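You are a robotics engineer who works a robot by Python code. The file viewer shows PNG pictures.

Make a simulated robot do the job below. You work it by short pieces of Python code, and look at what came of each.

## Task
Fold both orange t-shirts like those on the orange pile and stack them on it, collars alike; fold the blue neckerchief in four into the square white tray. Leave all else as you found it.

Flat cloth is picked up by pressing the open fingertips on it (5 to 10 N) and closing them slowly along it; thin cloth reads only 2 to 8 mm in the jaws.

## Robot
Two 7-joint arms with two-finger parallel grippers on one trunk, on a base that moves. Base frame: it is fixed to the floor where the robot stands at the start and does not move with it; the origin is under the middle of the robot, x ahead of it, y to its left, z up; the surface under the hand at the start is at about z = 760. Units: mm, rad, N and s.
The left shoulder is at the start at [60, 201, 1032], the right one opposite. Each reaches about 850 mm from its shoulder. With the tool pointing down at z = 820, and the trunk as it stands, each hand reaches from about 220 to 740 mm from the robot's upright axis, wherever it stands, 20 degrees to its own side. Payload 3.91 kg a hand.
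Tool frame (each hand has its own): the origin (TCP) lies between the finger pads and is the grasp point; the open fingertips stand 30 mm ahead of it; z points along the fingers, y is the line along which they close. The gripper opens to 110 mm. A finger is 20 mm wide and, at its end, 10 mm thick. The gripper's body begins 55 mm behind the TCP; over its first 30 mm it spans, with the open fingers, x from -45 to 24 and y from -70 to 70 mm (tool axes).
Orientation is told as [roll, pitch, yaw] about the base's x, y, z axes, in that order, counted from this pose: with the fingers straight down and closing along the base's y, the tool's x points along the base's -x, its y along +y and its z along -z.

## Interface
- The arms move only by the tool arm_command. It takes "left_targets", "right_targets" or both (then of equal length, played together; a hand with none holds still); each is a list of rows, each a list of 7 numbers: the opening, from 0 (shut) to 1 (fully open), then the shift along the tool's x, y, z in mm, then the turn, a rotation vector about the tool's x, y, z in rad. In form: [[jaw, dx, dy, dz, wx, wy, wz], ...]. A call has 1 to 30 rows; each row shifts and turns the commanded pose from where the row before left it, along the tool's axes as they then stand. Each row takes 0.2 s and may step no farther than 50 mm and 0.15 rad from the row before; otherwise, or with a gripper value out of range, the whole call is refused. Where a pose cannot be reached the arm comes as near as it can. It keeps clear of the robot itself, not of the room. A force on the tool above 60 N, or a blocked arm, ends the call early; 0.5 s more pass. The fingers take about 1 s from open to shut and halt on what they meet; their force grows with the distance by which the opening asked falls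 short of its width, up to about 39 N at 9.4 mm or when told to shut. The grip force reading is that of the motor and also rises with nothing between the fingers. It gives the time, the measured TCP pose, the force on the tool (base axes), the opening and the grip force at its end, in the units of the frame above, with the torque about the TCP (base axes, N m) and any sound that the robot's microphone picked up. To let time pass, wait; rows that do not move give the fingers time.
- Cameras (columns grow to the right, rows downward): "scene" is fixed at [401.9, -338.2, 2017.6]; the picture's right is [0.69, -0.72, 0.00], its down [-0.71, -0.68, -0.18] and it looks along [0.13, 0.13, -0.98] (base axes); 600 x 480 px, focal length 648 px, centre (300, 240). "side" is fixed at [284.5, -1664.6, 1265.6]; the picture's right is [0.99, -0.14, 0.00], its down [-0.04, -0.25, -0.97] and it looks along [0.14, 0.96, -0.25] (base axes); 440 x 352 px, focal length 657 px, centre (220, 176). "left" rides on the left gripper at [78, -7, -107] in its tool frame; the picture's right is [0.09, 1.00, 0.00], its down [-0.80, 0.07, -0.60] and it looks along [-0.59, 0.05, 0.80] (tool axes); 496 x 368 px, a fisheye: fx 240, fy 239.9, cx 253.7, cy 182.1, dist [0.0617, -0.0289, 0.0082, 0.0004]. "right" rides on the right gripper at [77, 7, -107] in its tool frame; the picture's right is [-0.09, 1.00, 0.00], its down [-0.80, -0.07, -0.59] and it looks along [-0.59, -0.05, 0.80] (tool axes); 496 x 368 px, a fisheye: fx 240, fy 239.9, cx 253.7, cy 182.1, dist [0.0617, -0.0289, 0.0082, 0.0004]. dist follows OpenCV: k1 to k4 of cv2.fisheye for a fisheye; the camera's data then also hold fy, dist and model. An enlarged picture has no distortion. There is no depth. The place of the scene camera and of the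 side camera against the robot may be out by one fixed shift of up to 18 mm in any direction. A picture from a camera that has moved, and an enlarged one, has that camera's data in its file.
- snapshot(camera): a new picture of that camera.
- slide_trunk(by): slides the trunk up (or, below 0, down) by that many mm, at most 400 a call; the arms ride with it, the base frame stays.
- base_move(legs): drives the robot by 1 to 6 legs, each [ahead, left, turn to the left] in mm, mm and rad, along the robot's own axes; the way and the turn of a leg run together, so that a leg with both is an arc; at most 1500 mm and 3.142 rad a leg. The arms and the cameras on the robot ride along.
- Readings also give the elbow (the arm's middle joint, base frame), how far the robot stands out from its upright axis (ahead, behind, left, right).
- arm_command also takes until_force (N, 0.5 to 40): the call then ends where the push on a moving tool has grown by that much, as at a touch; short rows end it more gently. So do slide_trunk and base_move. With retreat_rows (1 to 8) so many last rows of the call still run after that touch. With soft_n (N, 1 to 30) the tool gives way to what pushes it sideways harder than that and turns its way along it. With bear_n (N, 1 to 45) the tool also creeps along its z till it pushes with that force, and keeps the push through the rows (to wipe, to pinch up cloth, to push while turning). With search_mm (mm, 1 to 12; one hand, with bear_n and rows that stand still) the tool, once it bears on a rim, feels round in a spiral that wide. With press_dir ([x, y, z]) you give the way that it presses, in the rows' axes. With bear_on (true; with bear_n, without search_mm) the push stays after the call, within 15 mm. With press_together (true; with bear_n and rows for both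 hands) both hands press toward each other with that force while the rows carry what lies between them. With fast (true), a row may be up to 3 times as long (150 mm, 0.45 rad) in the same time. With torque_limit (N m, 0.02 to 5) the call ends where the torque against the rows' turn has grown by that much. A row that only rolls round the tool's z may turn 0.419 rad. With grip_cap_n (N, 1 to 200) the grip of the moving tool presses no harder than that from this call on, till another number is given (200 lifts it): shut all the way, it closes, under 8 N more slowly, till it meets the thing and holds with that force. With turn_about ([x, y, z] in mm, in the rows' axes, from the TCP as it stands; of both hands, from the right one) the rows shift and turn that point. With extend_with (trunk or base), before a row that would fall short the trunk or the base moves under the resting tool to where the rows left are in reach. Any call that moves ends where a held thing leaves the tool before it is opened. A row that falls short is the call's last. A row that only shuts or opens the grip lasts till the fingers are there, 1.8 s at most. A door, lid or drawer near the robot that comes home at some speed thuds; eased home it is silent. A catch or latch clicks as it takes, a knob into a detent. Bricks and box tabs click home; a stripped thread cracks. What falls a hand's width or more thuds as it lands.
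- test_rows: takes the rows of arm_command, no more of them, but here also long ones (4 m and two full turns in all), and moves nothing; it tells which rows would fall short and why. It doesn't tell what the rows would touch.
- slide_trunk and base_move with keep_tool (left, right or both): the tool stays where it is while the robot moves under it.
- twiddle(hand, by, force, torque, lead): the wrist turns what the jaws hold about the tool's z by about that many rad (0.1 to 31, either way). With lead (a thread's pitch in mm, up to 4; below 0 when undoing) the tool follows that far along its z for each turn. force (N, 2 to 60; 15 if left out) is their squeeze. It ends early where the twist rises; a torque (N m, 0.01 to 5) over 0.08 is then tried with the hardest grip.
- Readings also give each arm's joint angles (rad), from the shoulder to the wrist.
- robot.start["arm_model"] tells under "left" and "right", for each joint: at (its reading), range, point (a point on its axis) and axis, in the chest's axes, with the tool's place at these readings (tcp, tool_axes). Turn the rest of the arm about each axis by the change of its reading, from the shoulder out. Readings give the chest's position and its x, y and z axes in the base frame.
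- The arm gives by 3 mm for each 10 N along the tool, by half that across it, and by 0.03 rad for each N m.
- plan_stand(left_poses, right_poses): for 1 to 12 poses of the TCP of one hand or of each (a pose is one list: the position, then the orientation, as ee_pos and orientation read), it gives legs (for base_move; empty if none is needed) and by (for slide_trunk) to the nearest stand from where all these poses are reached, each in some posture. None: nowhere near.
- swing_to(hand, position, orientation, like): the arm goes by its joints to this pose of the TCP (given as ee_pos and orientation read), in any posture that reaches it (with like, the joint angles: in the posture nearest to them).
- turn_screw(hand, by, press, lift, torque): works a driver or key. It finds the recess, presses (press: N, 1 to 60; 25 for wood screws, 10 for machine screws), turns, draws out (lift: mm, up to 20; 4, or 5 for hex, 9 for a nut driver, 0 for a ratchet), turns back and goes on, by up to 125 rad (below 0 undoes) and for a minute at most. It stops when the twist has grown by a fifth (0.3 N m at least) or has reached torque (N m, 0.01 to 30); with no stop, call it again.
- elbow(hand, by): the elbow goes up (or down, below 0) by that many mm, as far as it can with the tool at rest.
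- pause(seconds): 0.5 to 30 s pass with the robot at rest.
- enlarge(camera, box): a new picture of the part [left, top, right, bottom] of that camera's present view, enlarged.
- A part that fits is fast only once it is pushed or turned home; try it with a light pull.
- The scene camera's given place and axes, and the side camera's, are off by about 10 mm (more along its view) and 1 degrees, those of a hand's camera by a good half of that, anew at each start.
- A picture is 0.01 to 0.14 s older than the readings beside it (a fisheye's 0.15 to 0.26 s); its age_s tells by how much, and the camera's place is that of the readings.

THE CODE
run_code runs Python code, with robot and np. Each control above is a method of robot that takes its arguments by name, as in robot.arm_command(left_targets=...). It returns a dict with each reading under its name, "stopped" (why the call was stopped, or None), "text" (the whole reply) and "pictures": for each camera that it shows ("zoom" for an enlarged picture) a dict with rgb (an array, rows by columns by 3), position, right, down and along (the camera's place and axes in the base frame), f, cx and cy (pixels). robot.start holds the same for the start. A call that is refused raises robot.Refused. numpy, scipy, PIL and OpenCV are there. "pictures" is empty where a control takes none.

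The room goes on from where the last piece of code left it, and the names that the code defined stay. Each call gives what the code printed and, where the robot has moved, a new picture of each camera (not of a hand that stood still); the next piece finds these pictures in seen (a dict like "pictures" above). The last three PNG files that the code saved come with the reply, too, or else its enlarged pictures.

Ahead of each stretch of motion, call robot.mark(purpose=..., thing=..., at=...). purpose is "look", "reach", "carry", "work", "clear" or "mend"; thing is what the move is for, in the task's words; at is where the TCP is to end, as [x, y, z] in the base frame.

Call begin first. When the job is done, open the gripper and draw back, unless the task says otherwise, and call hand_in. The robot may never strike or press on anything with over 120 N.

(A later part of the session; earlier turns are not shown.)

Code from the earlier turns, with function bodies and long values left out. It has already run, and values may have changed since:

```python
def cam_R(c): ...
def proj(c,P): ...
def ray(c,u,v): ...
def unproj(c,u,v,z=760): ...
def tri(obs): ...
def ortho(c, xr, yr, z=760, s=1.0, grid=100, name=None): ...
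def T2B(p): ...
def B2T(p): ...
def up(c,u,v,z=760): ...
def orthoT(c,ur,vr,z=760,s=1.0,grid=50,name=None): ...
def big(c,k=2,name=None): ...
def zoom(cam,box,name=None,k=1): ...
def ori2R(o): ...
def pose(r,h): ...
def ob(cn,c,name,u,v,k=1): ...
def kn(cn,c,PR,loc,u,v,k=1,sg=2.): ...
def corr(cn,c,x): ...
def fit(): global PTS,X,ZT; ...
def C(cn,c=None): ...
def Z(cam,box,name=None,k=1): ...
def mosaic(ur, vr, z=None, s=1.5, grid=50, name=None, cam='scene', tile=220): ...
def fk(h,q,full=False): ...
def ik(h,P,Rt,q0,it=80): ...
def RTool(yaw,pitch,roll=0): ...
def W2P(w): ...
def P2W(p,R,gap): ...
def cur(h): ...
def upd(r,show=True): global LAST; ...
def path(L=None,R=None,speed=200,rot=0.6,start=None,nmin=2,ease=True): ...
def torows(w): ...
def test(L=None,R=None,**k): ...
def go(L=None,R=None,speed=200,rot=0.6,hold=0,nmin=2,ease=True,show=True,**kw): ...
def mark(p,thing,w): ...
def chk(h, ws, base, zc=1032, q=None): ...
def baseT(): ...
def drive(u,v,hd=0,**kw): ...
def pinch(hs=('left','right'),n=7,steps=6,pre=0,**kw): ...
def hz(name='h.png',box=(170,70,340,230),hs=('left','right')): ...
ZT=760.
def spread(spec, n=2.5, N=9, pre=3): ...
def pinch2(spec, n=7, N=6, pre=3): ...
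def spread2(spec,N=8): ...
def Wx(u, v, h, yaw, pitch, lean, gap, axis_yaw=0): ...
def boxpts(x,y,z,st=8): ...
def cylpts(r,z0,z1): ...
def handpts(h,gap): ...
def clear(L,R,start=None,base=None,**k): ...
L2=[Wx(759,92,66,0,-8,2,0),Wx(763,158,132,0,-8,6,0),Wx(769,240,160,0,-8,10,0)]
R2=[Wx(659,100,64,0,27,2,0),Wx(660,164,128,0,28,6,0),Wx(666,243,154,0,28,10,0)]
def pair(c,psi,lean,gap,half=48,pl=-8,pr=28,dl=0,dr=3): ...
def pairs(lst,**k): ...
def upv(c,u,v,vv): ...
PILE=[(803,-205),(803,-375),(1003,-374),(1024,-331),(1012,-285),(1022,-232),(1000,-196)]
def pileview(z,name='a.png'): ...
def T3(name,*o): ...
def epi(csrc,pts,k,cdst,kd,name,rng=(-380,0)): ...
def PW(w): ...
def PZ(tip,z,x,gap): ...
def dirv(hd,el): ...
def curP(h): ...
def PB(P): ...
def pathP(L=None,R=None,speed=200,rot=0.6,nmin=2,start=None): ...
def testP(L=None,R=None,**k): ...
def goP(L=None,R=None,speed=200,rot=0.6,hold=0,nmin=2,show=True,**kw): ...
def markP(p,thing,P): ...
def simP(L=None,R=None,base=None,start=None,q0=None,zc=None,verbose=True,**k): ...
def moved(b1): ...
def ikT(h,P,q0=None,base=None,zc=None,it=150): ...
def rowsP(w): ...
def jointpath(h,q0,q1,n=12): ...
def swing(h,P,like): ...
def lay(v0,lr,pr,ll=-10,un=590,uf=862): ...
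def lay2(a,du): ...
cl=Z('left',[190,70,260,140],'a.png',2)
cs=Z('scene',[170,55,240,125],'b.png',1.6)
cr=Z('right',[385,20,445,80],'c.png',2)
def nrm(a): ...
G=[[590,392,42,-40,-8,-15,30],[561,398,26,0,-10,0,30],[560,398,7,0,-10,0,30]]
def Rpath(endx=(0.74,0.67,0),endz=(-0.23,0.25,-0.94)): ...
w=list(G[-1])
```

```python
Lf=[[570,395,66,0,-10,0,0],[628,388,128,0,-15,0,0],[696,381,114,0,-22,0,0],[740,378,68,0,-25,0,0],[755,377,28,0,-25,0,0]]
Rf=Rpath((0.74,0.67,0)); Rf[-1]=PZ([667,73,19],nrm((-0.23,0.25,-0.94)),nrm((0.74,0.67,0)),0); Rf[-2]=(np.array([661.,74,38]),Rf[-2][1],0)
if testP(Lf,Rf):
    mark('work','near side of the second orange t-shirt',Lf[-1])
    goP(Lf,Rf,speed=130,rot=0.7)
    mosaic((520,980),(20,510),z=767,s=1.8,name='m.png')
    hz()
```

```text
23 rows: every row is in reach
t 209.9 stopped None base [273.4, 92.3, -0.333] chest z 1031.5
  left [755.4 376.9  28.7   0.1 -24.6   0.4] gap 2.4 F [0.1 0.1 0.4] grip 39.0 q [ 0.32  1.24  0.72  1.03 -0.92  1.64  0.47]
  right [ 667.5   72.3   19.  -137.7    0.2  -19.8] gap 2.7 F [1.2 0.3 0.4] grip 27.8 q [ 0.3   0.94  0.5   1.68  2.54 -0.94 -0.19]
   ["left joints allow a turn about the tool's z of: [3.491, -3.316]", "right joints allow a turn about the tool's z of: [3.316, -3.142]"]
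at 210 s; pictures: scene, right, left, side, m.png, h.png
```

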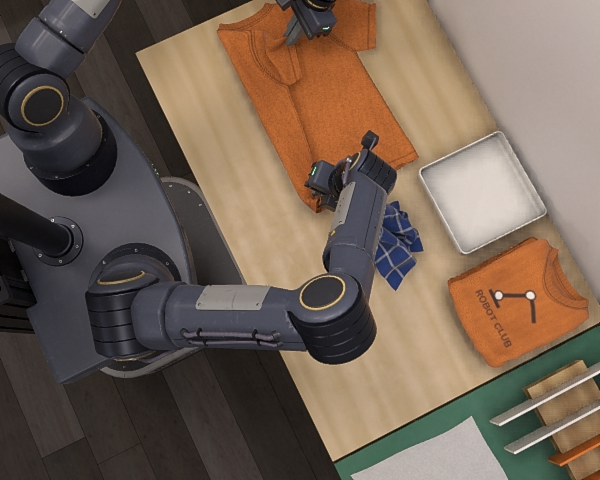

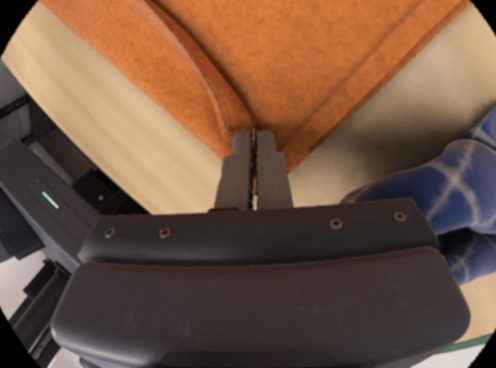

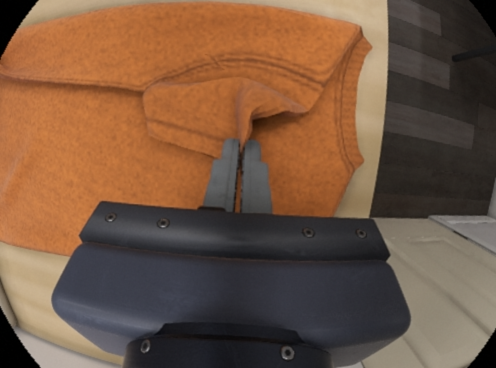

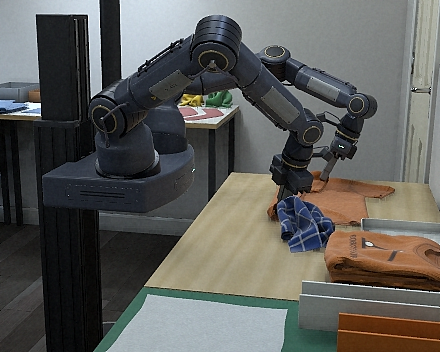

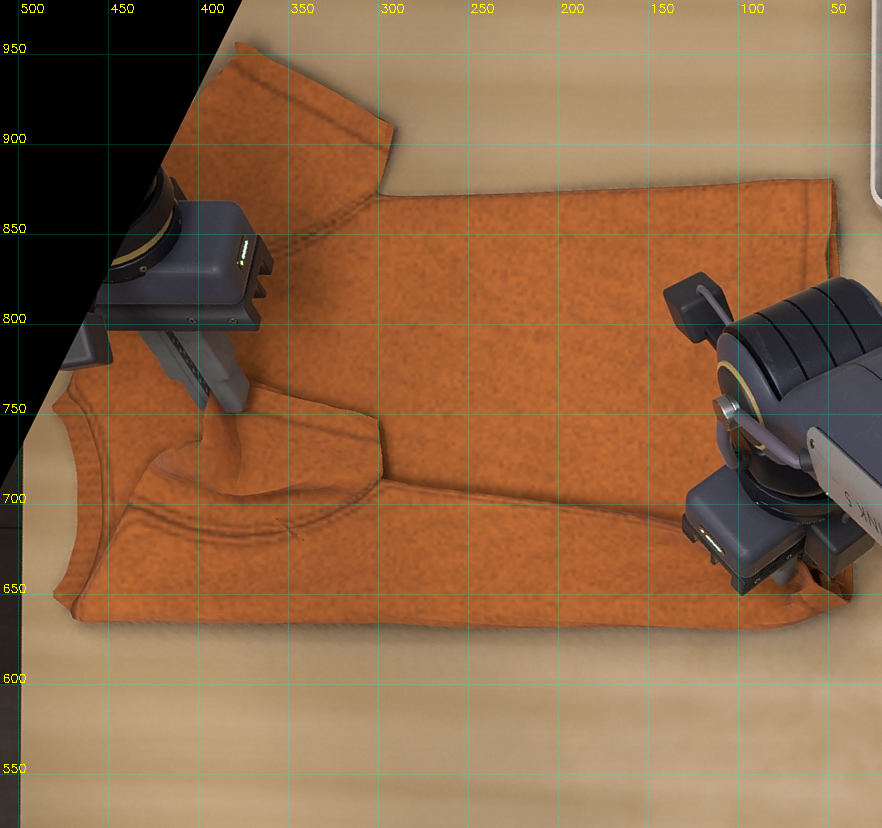

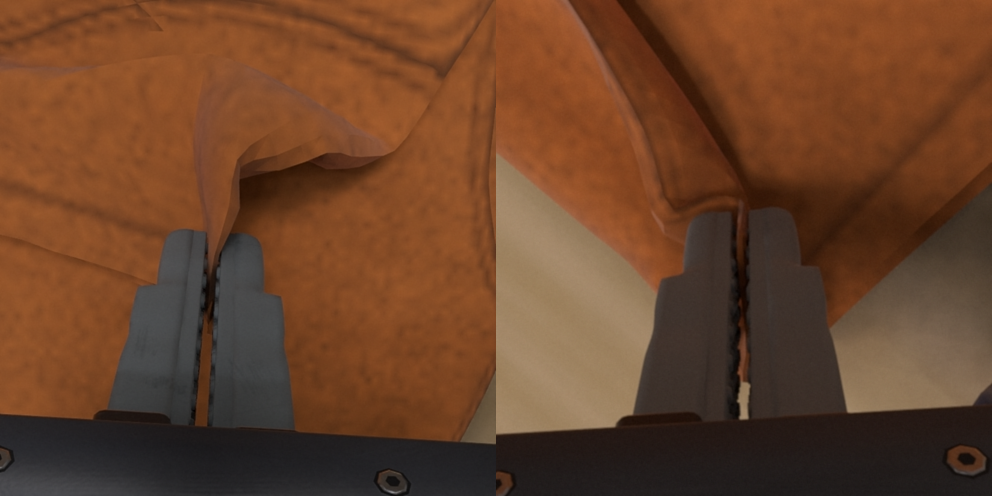

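```python
cs=Z('scene',[285,165,365,229],'a.png',1.6)
cd=Z('side',[255,175,335,239],'b.png',2)
cr=Z('right',[170,40,330,200],'c.png',2)
```

```text
at 210 s; pictures: a.png, b.png, c.png
```

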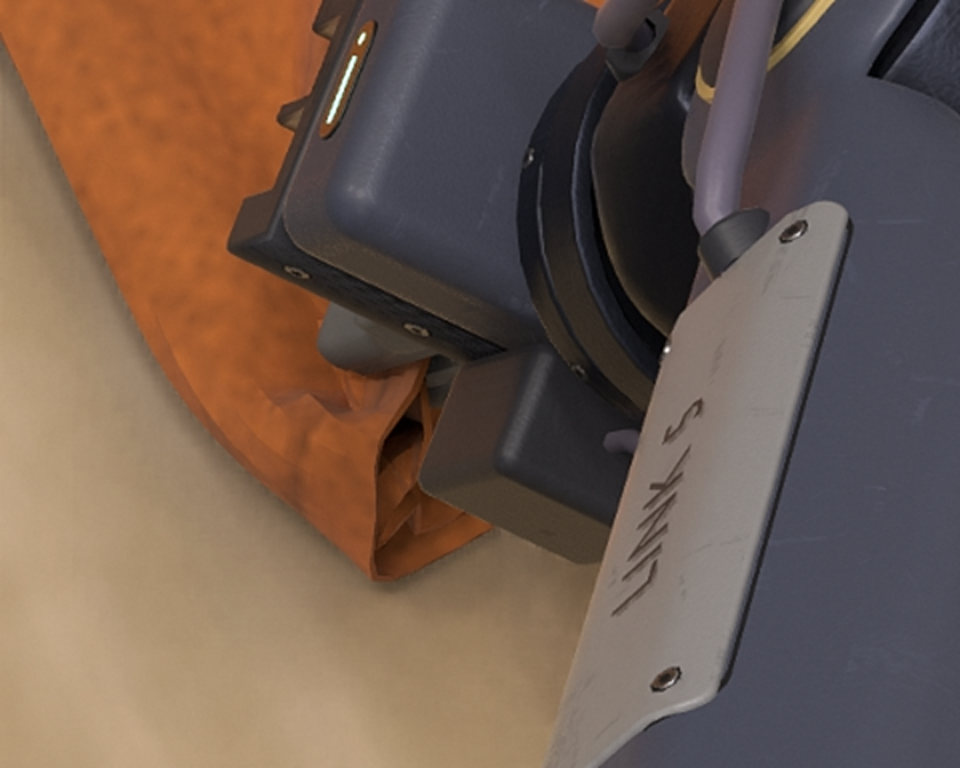

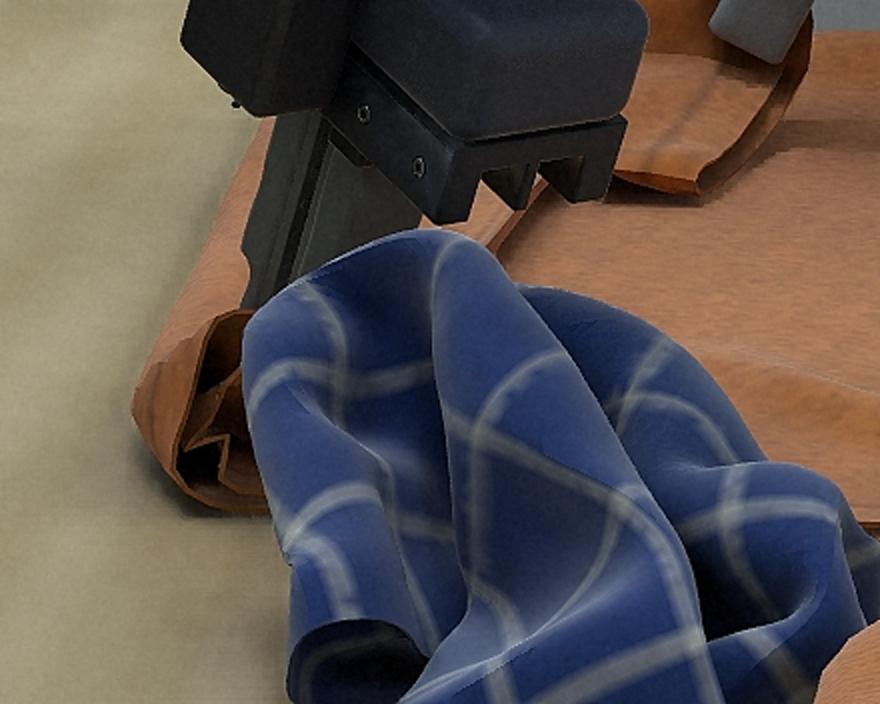

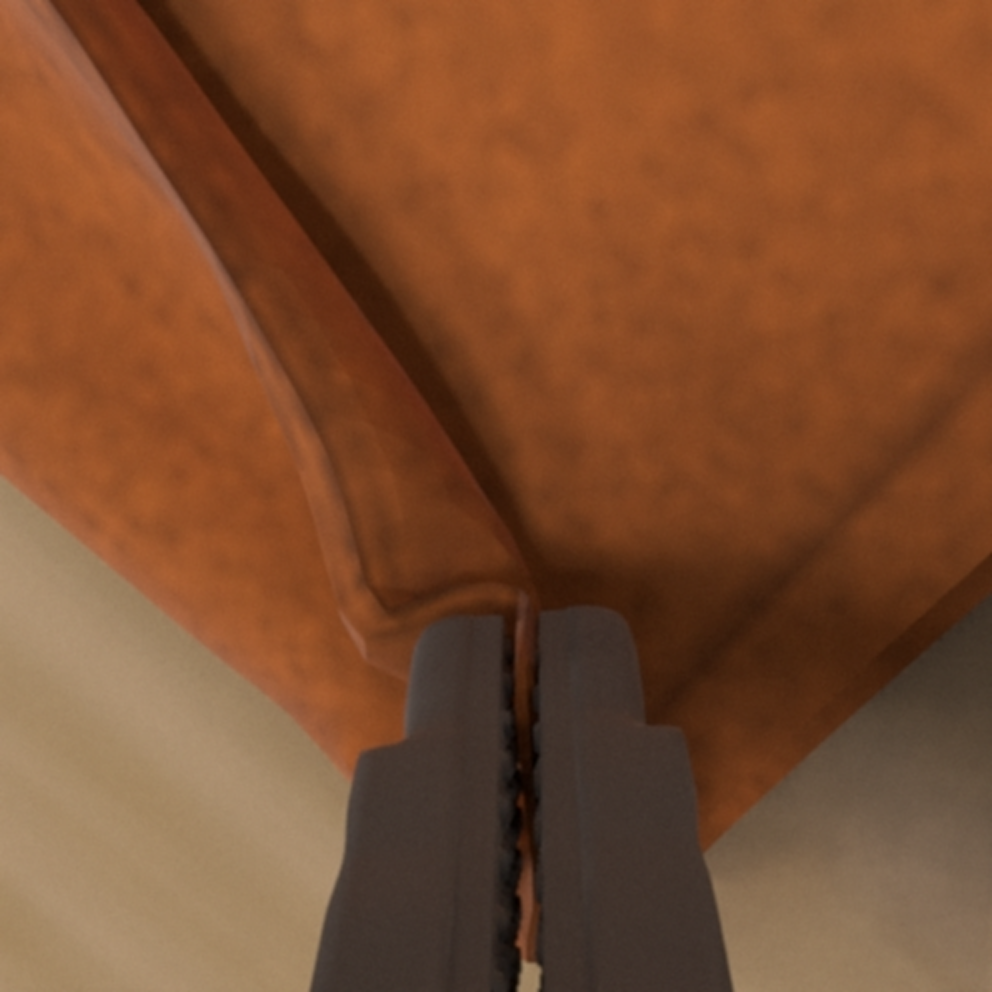

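```python
L1=[[783,378,19,0,-25,0,0]]
R1=[PZ([689,66,17],nrm((-0.36,0.25,-0.9)),nrm((0.62,0.78,0)),0)]
if testP(L1,R1):
    mark('work','near side of the second orange t-shirt',L1[-1])
    goP(L1,R1,speed=50,rot=0.5)
    mosaic((600,980),(20,510),z=767,s=1.8,name='m.png')
    hz()
    cd=Z('side',[255,175,335,239],'b.png',1.5)
```

```text
3 rows: every row is in reach
t 211.1 stopped None base [273.4, 92.3, -0.333] chest z 1031.1
  left [782.8 377.9  18.6  -0.1 -25.1  -0.2] gap 2.4 F [-0.1 -0.3  0.2] grip 38.5 q [ 0.26  1.33  0.7   0.83 -0.93  1.7   0.38]
  right [ 688.4   66.6   17.4 -127.9    1.5  -25.9] gap 2.7 F [ 0.8  0.7 -0.2] grip 28.5 q [ 0.35  1.08  0.6   1.45  2.52 -1.2  -0.39]
   ["left joints allow a turn about the tool's z of: [3.316, -2.793]", "right joints allow a turn about the tool's z of: [3.491, -2.793]"]
at 211 s; pictures: scene, right, left, side, m.png, h.png, b.png
```

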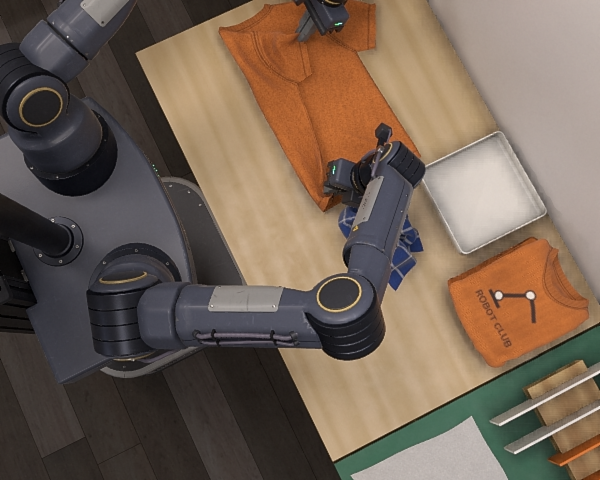

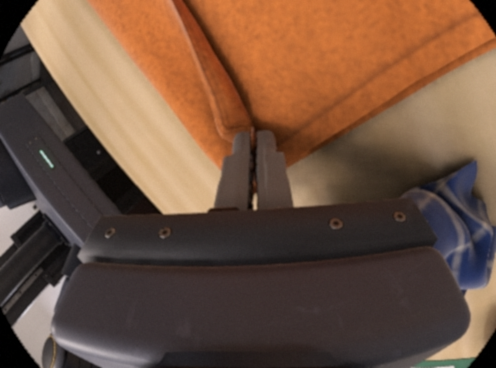

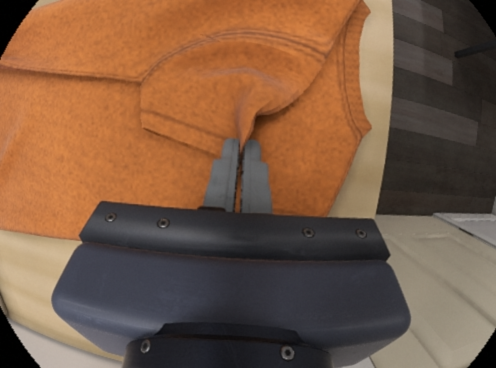

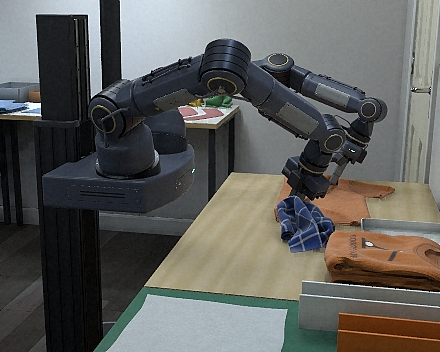

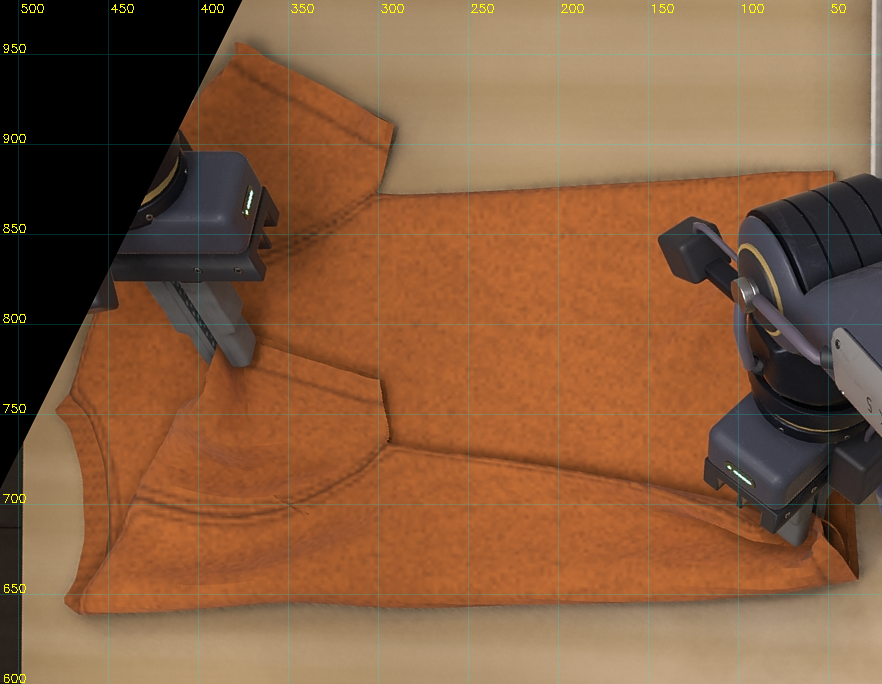

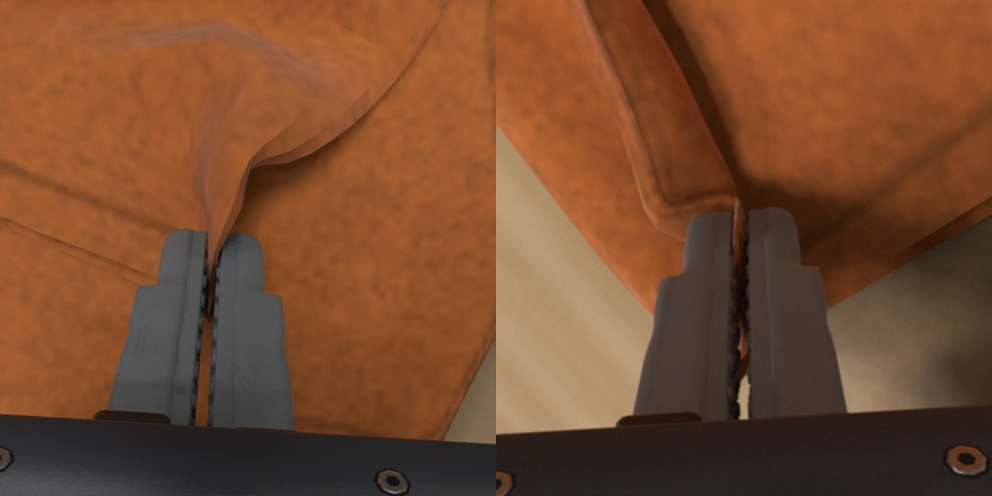

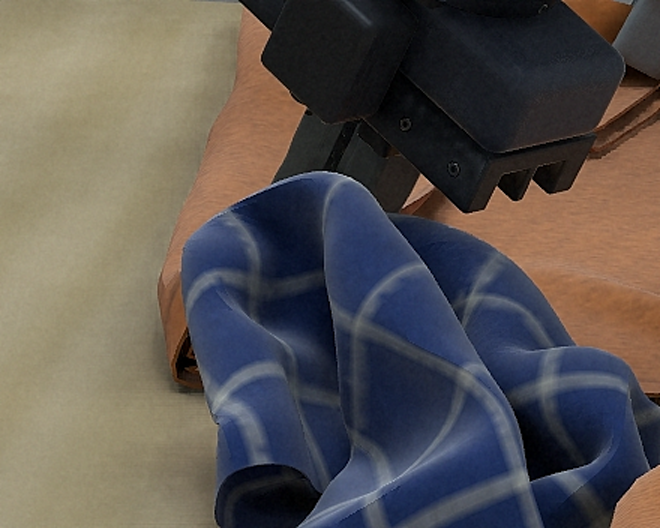

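```python
cL=list(cur('left')); tR,RRm,_=curP('right')
L0=cL[:6]+[22]; R0=(tR+np.array([0,0,2.]),RRm,18)
L1=[[796,378,38,0,-20,0,26],[860,372,75,-45,-5,0,30],[922,362,45,-90,0,0,30]]
R1=[(tR+np.array([30,-4,4.]),RRm,20),PW([775,72,70,-110,0,-12,28]),PW([860,76,45,-90,0,0,30])]
print(testP([L0]+L1,[R0]+R1))
L2=[[925,362,2,-90,0,0,30],[911,362,2,-90,0,0,0],[890,362,55,-90,0,12,0],[810,362,100,-90,0,28,0],[750,362,70,-90,0,40,0],[722,362,26,-90,0,44,0]]
R2=[[862,76,2,-90,0,0,30],[848,76,2,-90,0,0,0],[838,76,26,-90,0,12,0],[812,76,44,-90,0,28,0],[794,76,36,-90,0,40,0],[783,76,20,-90,0,44,0]]
simP([L0]+L1+L2,[R0]+R1+R2)
print(testP([L0]+L1+L2[:1]+L2[3:4]+L2[5:],[R0]+R1+R2[:1]+R2[3:4]+R2[5:]))
```

```text
Traceback (most recent call last):
  File "code102", line 4, in <module>
    R1=[(tR+np.array([30,-4,4.]),RRm,20),PW([775,72,70,-110,0,-12,28]),PW([860,76,45,-90,0,0,30])]
                                         ~~^^^^^^^^^^^^^^^^^^^^^^^^^^^
  File "code65", line 3, in PW
    return (np.array(w[:3],float),RT.T@RTool(*w[3:6]),w[6])
                                       ~~~~~^^^^^^^^^
  File "code10", line 5, in RTool
    return RT@Rot.from_euler('z',yaw*D).as_matrix()@Rot.from_euler('y',-pitch*D).as_matrix()@Rot.from_euler('x',roll*D).as_matrix()@R0
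           ~~~~~~~~~~~~~~~~~~~~~~~~~~~~~~~~~~~~~~~~~~~~~~~~~~~~~~~~~~~~~~~~~~~~~~~~~~~~~~~~~~~~~~~~~~~~~~~~~~~~~~~~~~~~~~~~~~~~~~~~^~~
ValueError: setting an array element with a sequence. The requested array has an inhomogeneous shape after 1 dimensions. The detected shape was (3,) + inhomogeneous part.
at 211 s; pictures: none, as the robot has not moved
```

```python
R0=np.diag([-1.,1.,-1.])
import types
used=set()
def names(co):
    s=set(co.co_names)
    for k in co.co_consts:
        if isinstance(k,types.CodeType): s|=names(k)
    return s
g=globals()
for k,f in list(g.items()):
    if isinstance(f,types.FunctionType) and f.__globals__ is g:
        for n in names(f.__code__):
            if n in g and not isinstance(g[n],(types.FunctionType,types.ModuleType,type)): used.add(n)
print({n:type(g[n]).__name__ for n in sorted(used)})
print([k for k,f in g.items() if isinstance(f,types.FunctionType) and f.__globals__ is g])
print(cur('left'),cur('right'))
```

```text
{'AM': 'dict', 'CN': 'list', 'D': 'float', 'GAP': 'dict', 'KNOWN': 'list', 'LAST': 'dict', 'LINES': 'list', 'OBS': 'list', 'ONT': 'dict', 'PILE': 'list', 'PTS': 'dict', 'R0': 'ndarray', 'RT': 'ndarray', 'S0': 'dict', 'ST': 'dict', 'TH': 'float', 'X': 'ndarray', 'ZT': 'float', 'ZT_PRIOR': 'list', 'r_': 'ndarray', 'robot': 'Robot', 'x': 'tuple'}
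['cam_R', 'proj', 'ray', 'unproj', 'tri', 'ortho', 'T2B', 'B2T', 'up', 'orthoT', 'big', 'zoom', 'ori2R', 'pose', 'ob', 'kn', 'corr', 'fit', 'C', 'Z', 'mosaic', 'fk', 'ik', 'RTool', 'W2P', 'P2W', 'cur', 'upd', 'path', 'torows', 'test', 'go', 'mark', 'chk', 'baseT', 'drive', 'pinch', 'hz', 'spread', 'pinch2', 'spread2', 'Wx', 'boxpts', 'cylpts', 'handpts', 'clear', 'pair', 'pairs', 'upv', 'pileview', 'T3', 'epi', 'PW', 'PZ', 'dirv', 'curP', 'PB', 'pathP', 'rowsP', 'testP', 'goP', 'markP', 'simP', 'moved', 'ikT', '_rowsP', 'jointpath', 'swing', 'lay', 'f', 'lay2', 'nrm', 'Rpath', 'names']
[782.79 377.87  18.63  -0.09 -25.1   -0.17   0.  ] [ 688.4    66.63   17.42 -127.91    1.49  -25.9     0.  ]
at 211 s; pictures: none, as the robot has not moved
```

```python
print(PILE)
cL=list(cur('left')); tR,RRm,_=curP('right')
La=cL[:6]+[22]; Ra=(tR+np.array([0,0,2.]),RRm,18)
L1=[[796,378,38,0,-20,0,26],[860,372,75,-45,-5,0,30],[922,362,45,-90,0,0,30]]
R1=[(tR+np.array([30,-4,4.]),RRm,20),PW([775,72,70,-110,0,-12,28]),PW([860,76,45,-90,0,0,30])]
print(testP([La]+L1,[Ra]+R1))
L2=[[925,362,2,-90,0,0,30],[911,362,2,-90,0,0,0],[890,362,55,-90,0,12,0],[810,362,100,-90,0,28,0],[750,362,70,-90,0,40,0],[722,362,26,-90,0,44,0]]
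R2=[[862,76,2,-90,0,0,30],[848,76,2,-90,0,0,0],[838,76,26,-90,0,12,0],[812,76,44,-90,0,28,0],[794,76,36,-90,0,40,0],[783,76,20,-90,0,44,0]]
simP([La]+L1+L2,[Ra]+R1+R2)
```

```text
[(803, -205), (803, -375), (1003, -374), (1024, -331), (1012, -285), (1022, -232), (1000, -196)]
17 rows: every row is in reach
True
hands 137 arms 154 errL 0 errR 0 low 65 maxu 980 qL [ 0.64  0.99  0.69  2.24 -2.59  0.99  0.4 ] qR [ 0.05  0.99  0.29  1.98  0.72 -0.8   0.67]
at 211 s; pictures: scene, side
```

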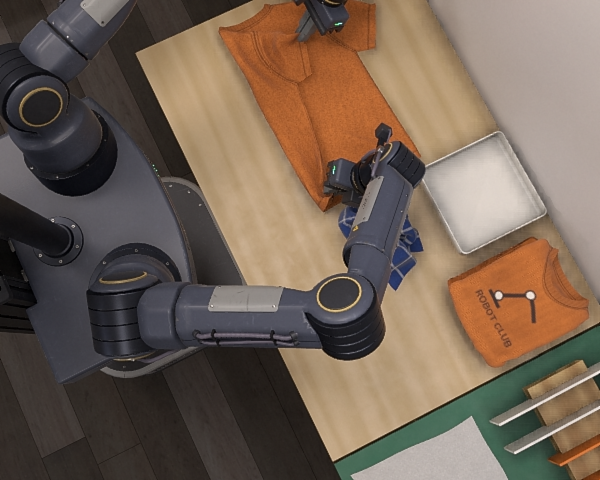

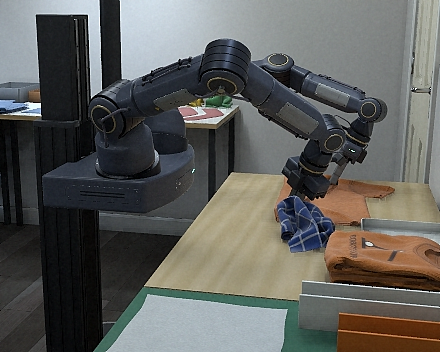

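```python
mark('clear','near side of the second orange t-shirt',L1[0])
goP([La],[Ra],hold=2,show=False)
mark('reach','far side of the second orange t-shirt',L1[-1])
goP(L1,R1,speed=160,rot=0.7)
mosaic((600,980),(20,510),z=767,s=1.8,name='m.png')
hz()
cd=Z('side',[260,165,410,235],'b.png',2)
```

```text
t 216.0 stopped None base [273.4, 92.3, -0.333] chest z 1031.5
  left [922.1 361.8  44.6 -90.2   0.1   0.2] gap 28.6 F [0.2 0.1 0.2] grip 0.1 q [ 0.13  1.42  0.84  0.46 -1.19  1.49 -1.32]
  right [860.   76.8  45.  -90.   -0.   -0.1] gap 30.9 F [0.5 0.3 0.1] grip 0.1 q [ 0.09  1.23  0.61  0.94  2.17 -1.3  -1.  ]
   ["left joints allow a turn about the tool's z of: [1.571, -4.363]", "right joints allow a turn about the tool's z of: [4.189, -1.92]"]
at 216 s; pictures: scene, right, left, side, m.png, h.png, b.png
```

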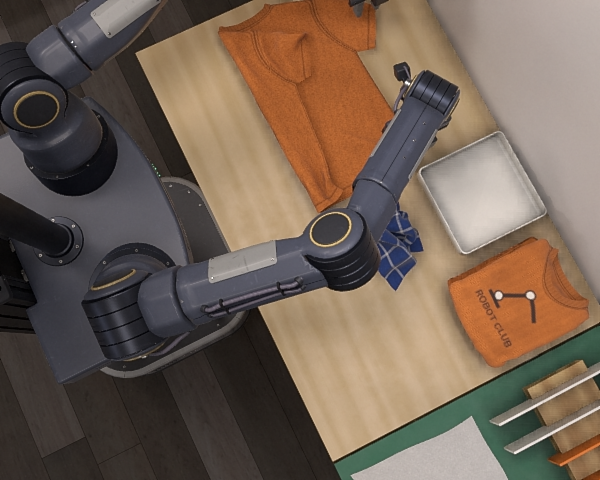

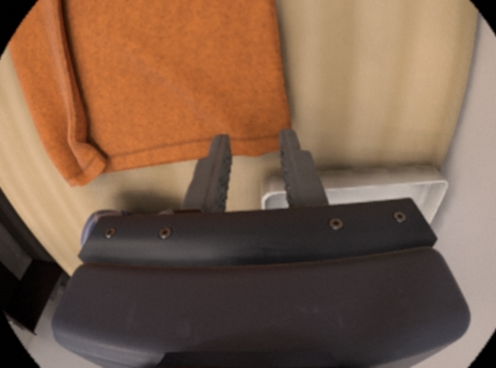

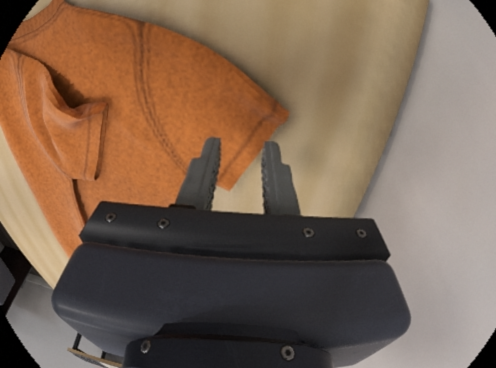

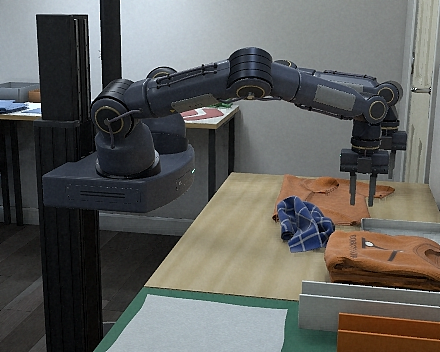

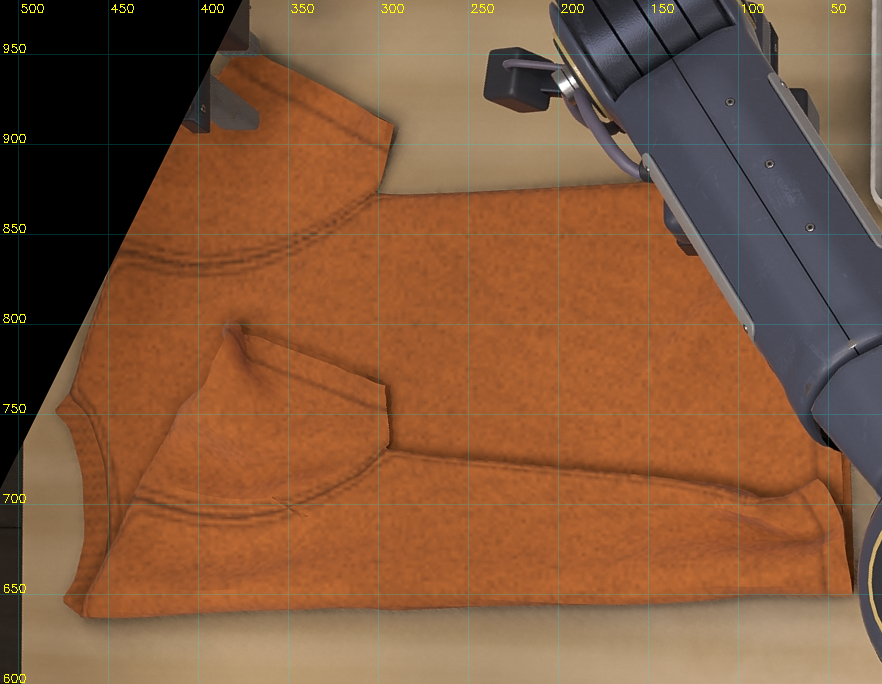

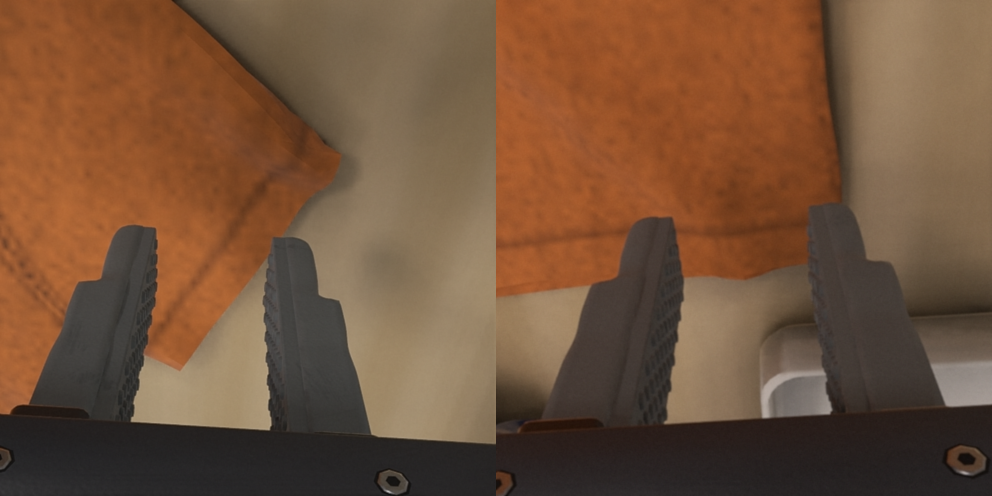

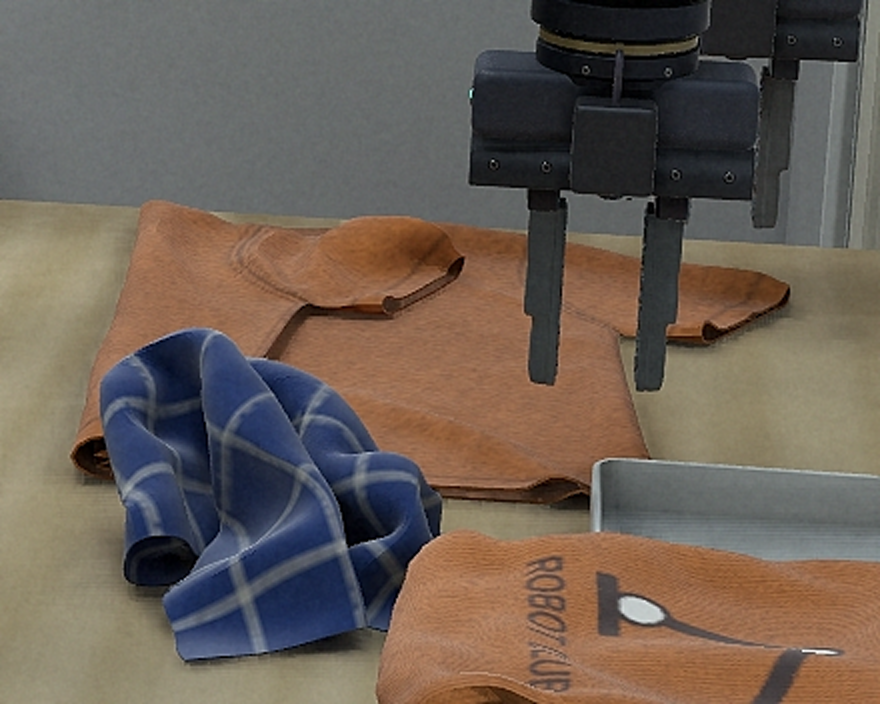

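```python
cl=Z('left',[170,60,330,220],None); cr=Z('right',[170,40,330,200],None)
orthoT(cl,(880,980),(310,420),ZT+4,6,10,'a.png')
orthoT(cr,(820,920),(30,140),ZT+4,6,10,'b.png')
```

```text
at 216 s; pictures: a.png, b.png
```

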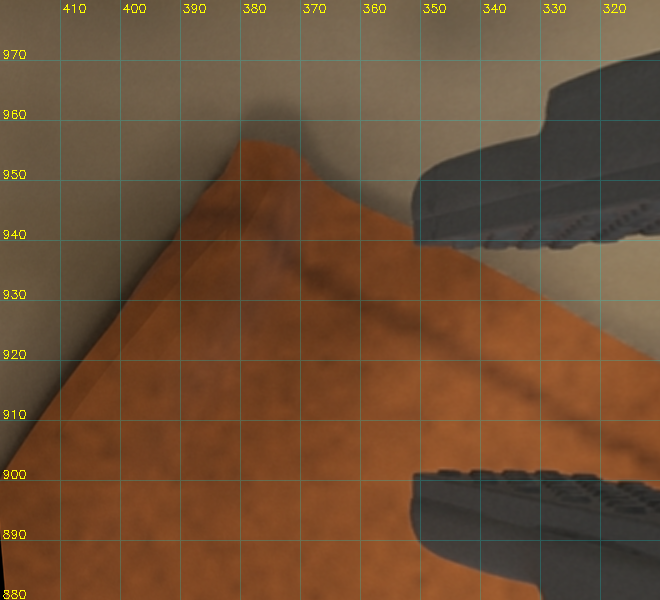

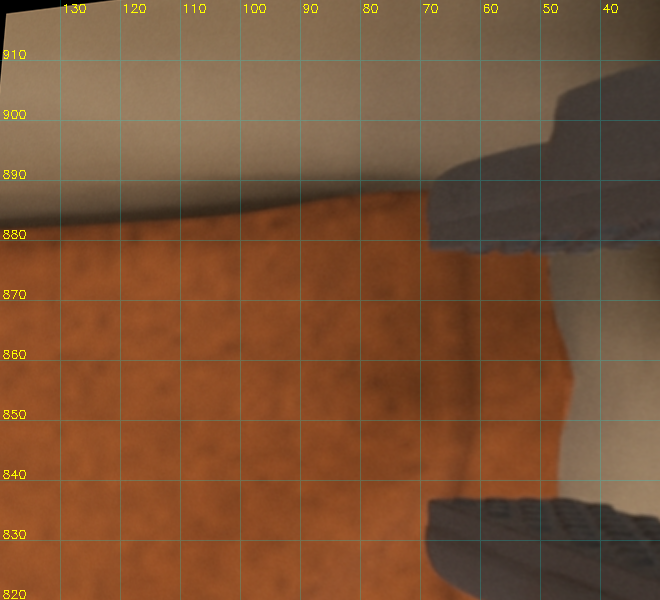

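```python
Lg=[927,367,2.5,-90,0,0,30]; Rg=[866,75,2.5,-90,0,0,30]
if testP([Lg],[Rg]):
    mark('reach','far side of the second orange t-shirt',Lg)
    goP([Lg],[Rg],speed=70,show=False)
    pinch2({'left':-1,'right':-1},n=7,N=6)
    print(cur('left'),cur('right'))
    hz()
```

```text
3 rows: every row is in reach
t 221.3 stopped None base [273.4, 92.3, -0.333] chest z 1031.5
  left [914.3 367.4   2.4 -89.9  -0.    0.1] gap 1.7 F [2.2 0.2 8.2] grip 39.0 q [ 0.18  1.45  0.81  0.54 -1.18  1.4  -1.29]
  right [853.3  74.4   2.5 -90.    0.1   0.4] gap 3.7 F [2.5 0.1 5.7] grip 38.9 q [ 0.12  1.28  0.59  0.99  2.13 -1.21 -0.97]
   ["left joints allow a turn about the tool's z of: [1.745, -4.363]", "right joints allow a turn about the tool's z of: [4.189, -2.094]"]
[914.26 367.41   2.4  -89.87  -0.     0.11   0.  ] [853.34  74.42   2.5  -89.98   0.11   0.4    0.  ]
at 221 s; pictures: scene, right, left, side, h.png
```

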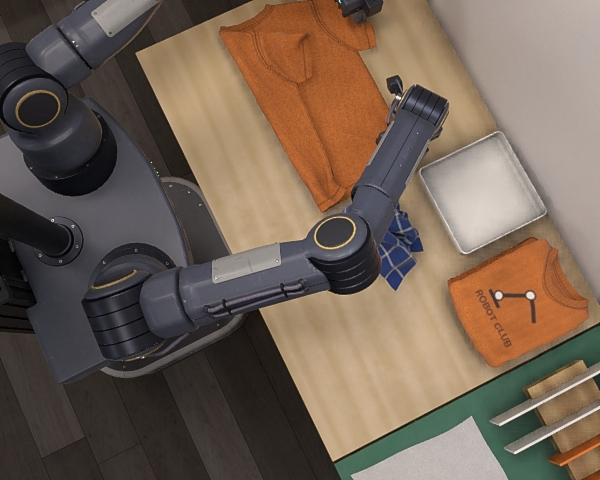

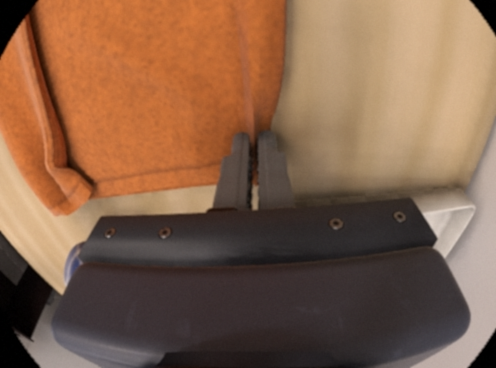

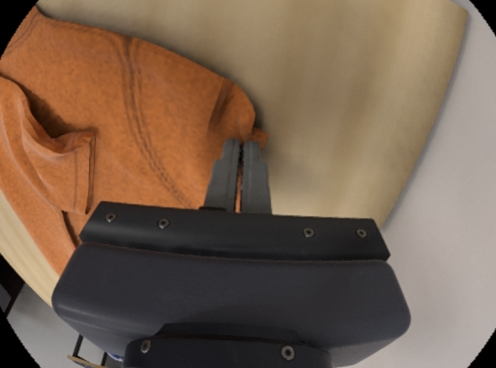

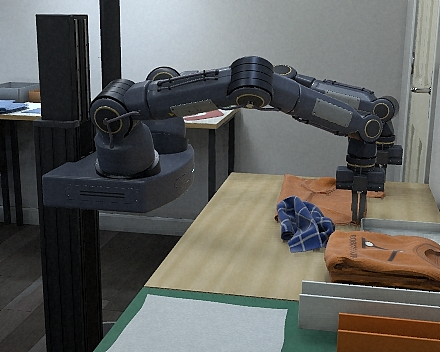

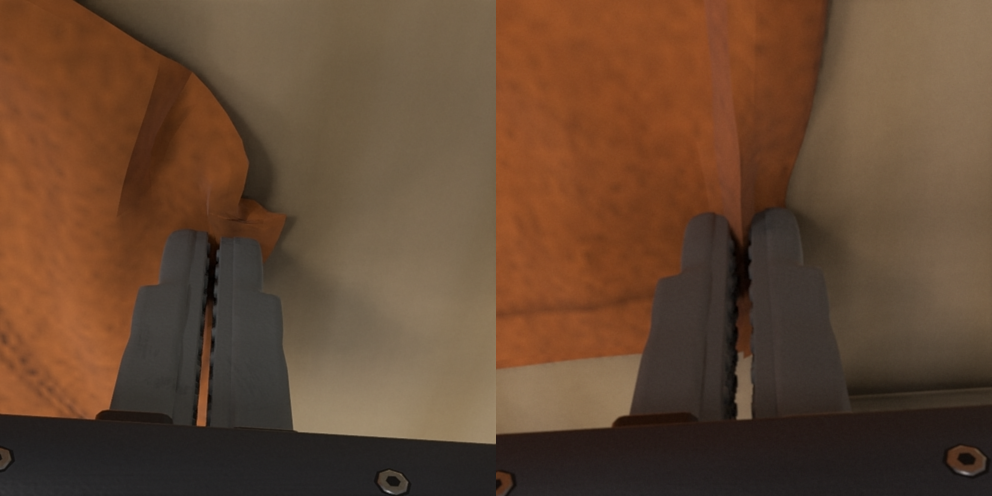

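```python
L2=[[908,367,30,-90,0,5,0],[880,367,72,-90,0,14,0],[812,367,102,-90,0,28,0],[755,367,76,-90,0,39,0],[725,367,32,-90,0,44,0]]
R2=[[850,75,17,-90,0,5,0],[838,75,33,-90,0,14,0],[812,75,47,-90,0,28,0],[794,75,41,-90,0,39,0],[783,75,25,-90,0,44,0]]
if testP(L2,R2):
    mark('work','far side of the second orange t-shirt',L2[-1])
    goP(L2,R2,speed=120,rot=0.6)
    mosaic((600,980),(20,510),z=767,s=1.8,name='m.png')
    hz()
    cd=Z('side',[260,165,410,235],'b.png',2)
```

```text
9 rows: every row is in reach
t 225.2 stopped None base [273.4, 92.3, -0.333] chest z 1030.6
  left [724.8 366.7  30.3 -90.    0.2  43.5] gap 1.7 F [0.2 0.1 0. ] grip 38.9 q [ 0.65  0.97  0.72  2.24 -2.55  0.97  0.37]
  right [782.   75.3  22.9 -89.7  -0.2  43.3] gap 3.4 F [0.5 0.3 0.2] grip 38.8 q [ 0.12  0.98  0.36  1.99  0.74 -0.81  0.6 ]
   ["left joints allow a turn about the tool's z of: [4.189, -3.665]", "right joints allow a turn about the tool's z of: [3.665, -6.283]"]
at 228 s; pictures: scene, right, left, side, m.png, h.png, b.png
```

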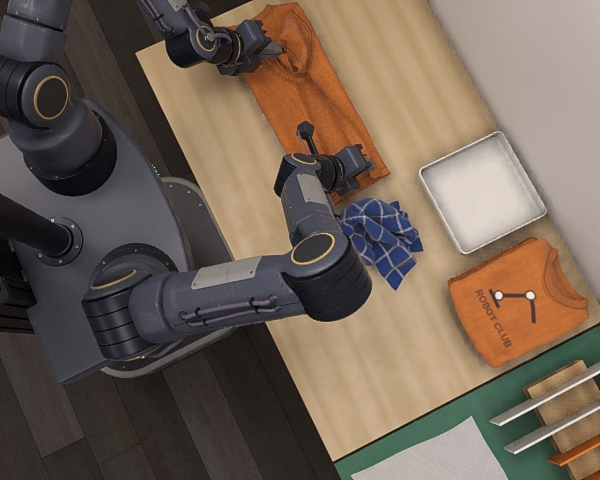

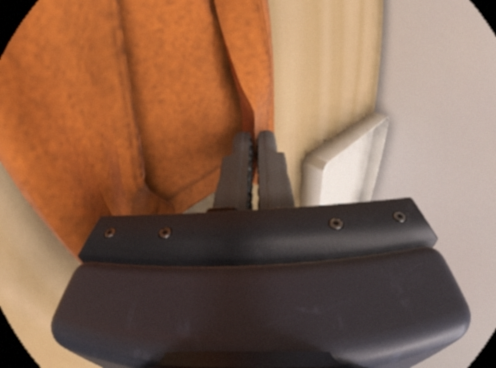

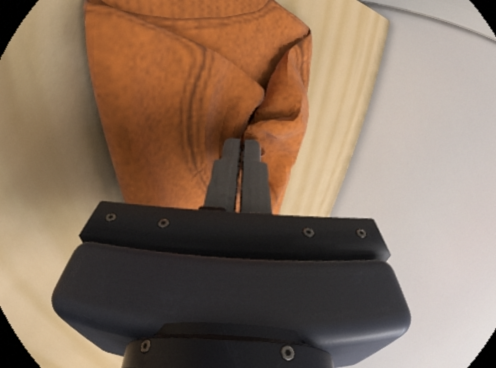

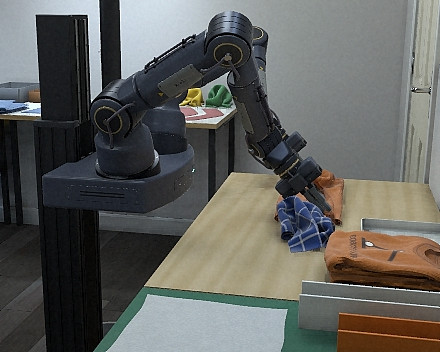

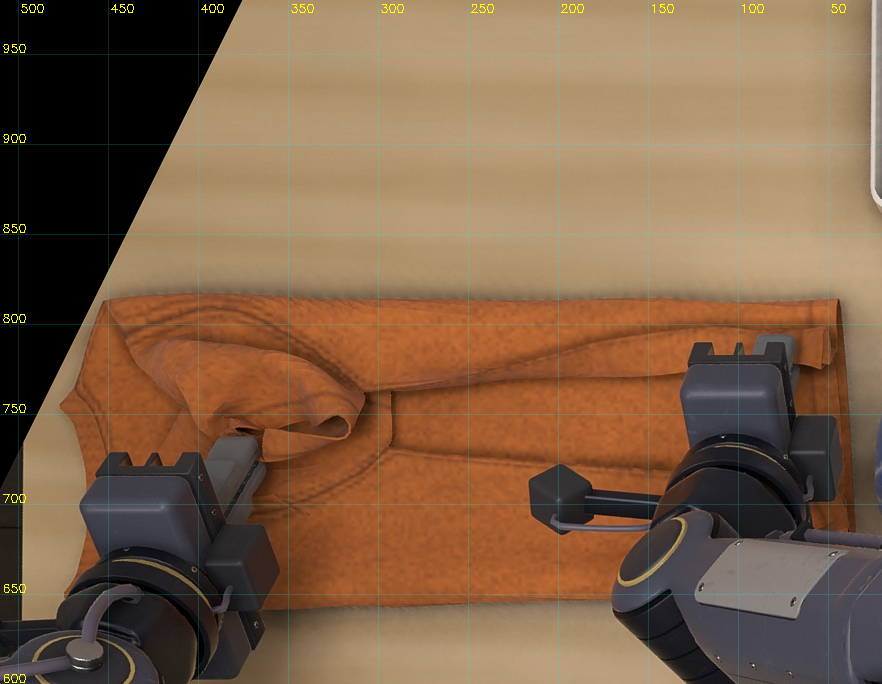

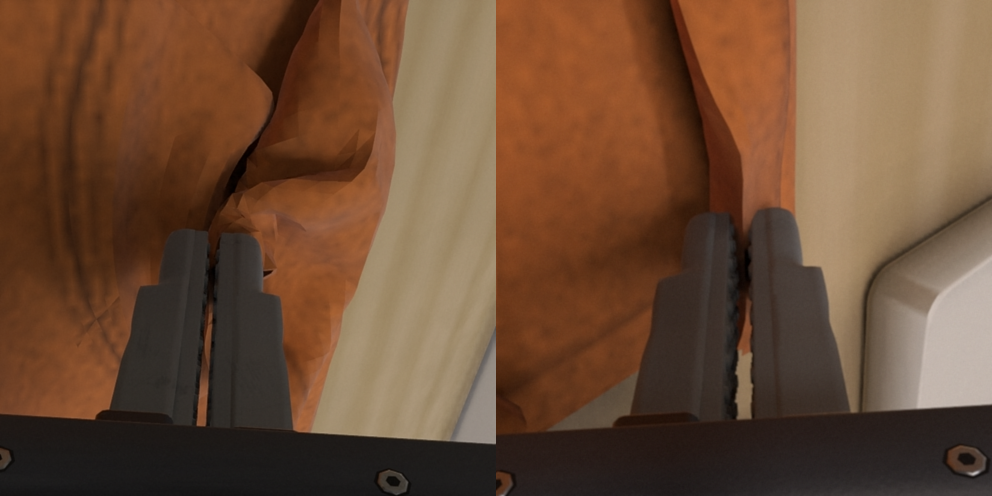

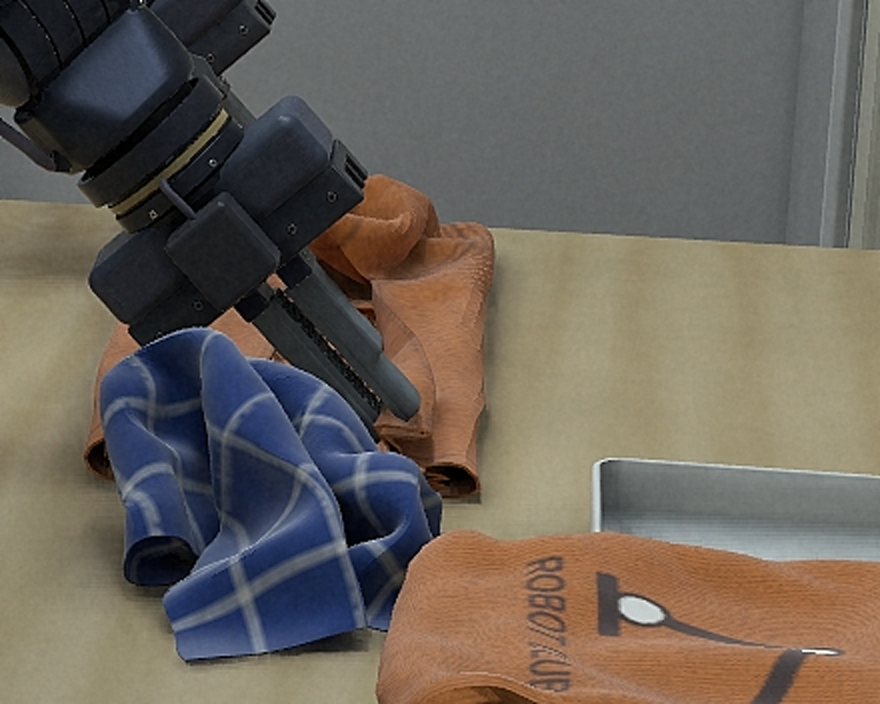

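```python
L3=[[698,370,27,-90,0,44,0]]; R3=[[771,74,22,-90,0,44,0]]
if testP(L3,R3):
    mark('work','far side of the second orange t-shirt',L3[-1])
    goP(L3,R3,speed=50)
    mosaic((600,880),(20,510),z=772,s=1.8,name='m.png')
    hz()
    cd=Z('side',[260,160,370,230],'b.png',2)
```

```text
2 rows: every row is in reach
t 228.9 stopped None base [273.4, 92.3, -0.333] chest z 1030.6
  left [697.5 370.1  26.6 -90.   -0.   44.1] gap 1.7 F [ 0.3 -0.2 -0.1] grip 39.0 q [ 0.69  0.98  0.7   2.33 -2.64  1.04  0.42]
  right [770.8  73.7  21.1 -90.2  -0.1  44.3] gap 3.4 F [ 0.8  0.4 -0.1] grip 38.9 q [ 0.12  0.98  0.36  2.04  0.7  -0.87  0.65]
   ["left joints allow a turn about the tool's z of: [4.014, -3.665]", "right joints allow a turn about the tool's z of: [3.665, -6.283]"]
at 235 s; pictures: scene, right, left, side, m.png, h.png, b.png
```

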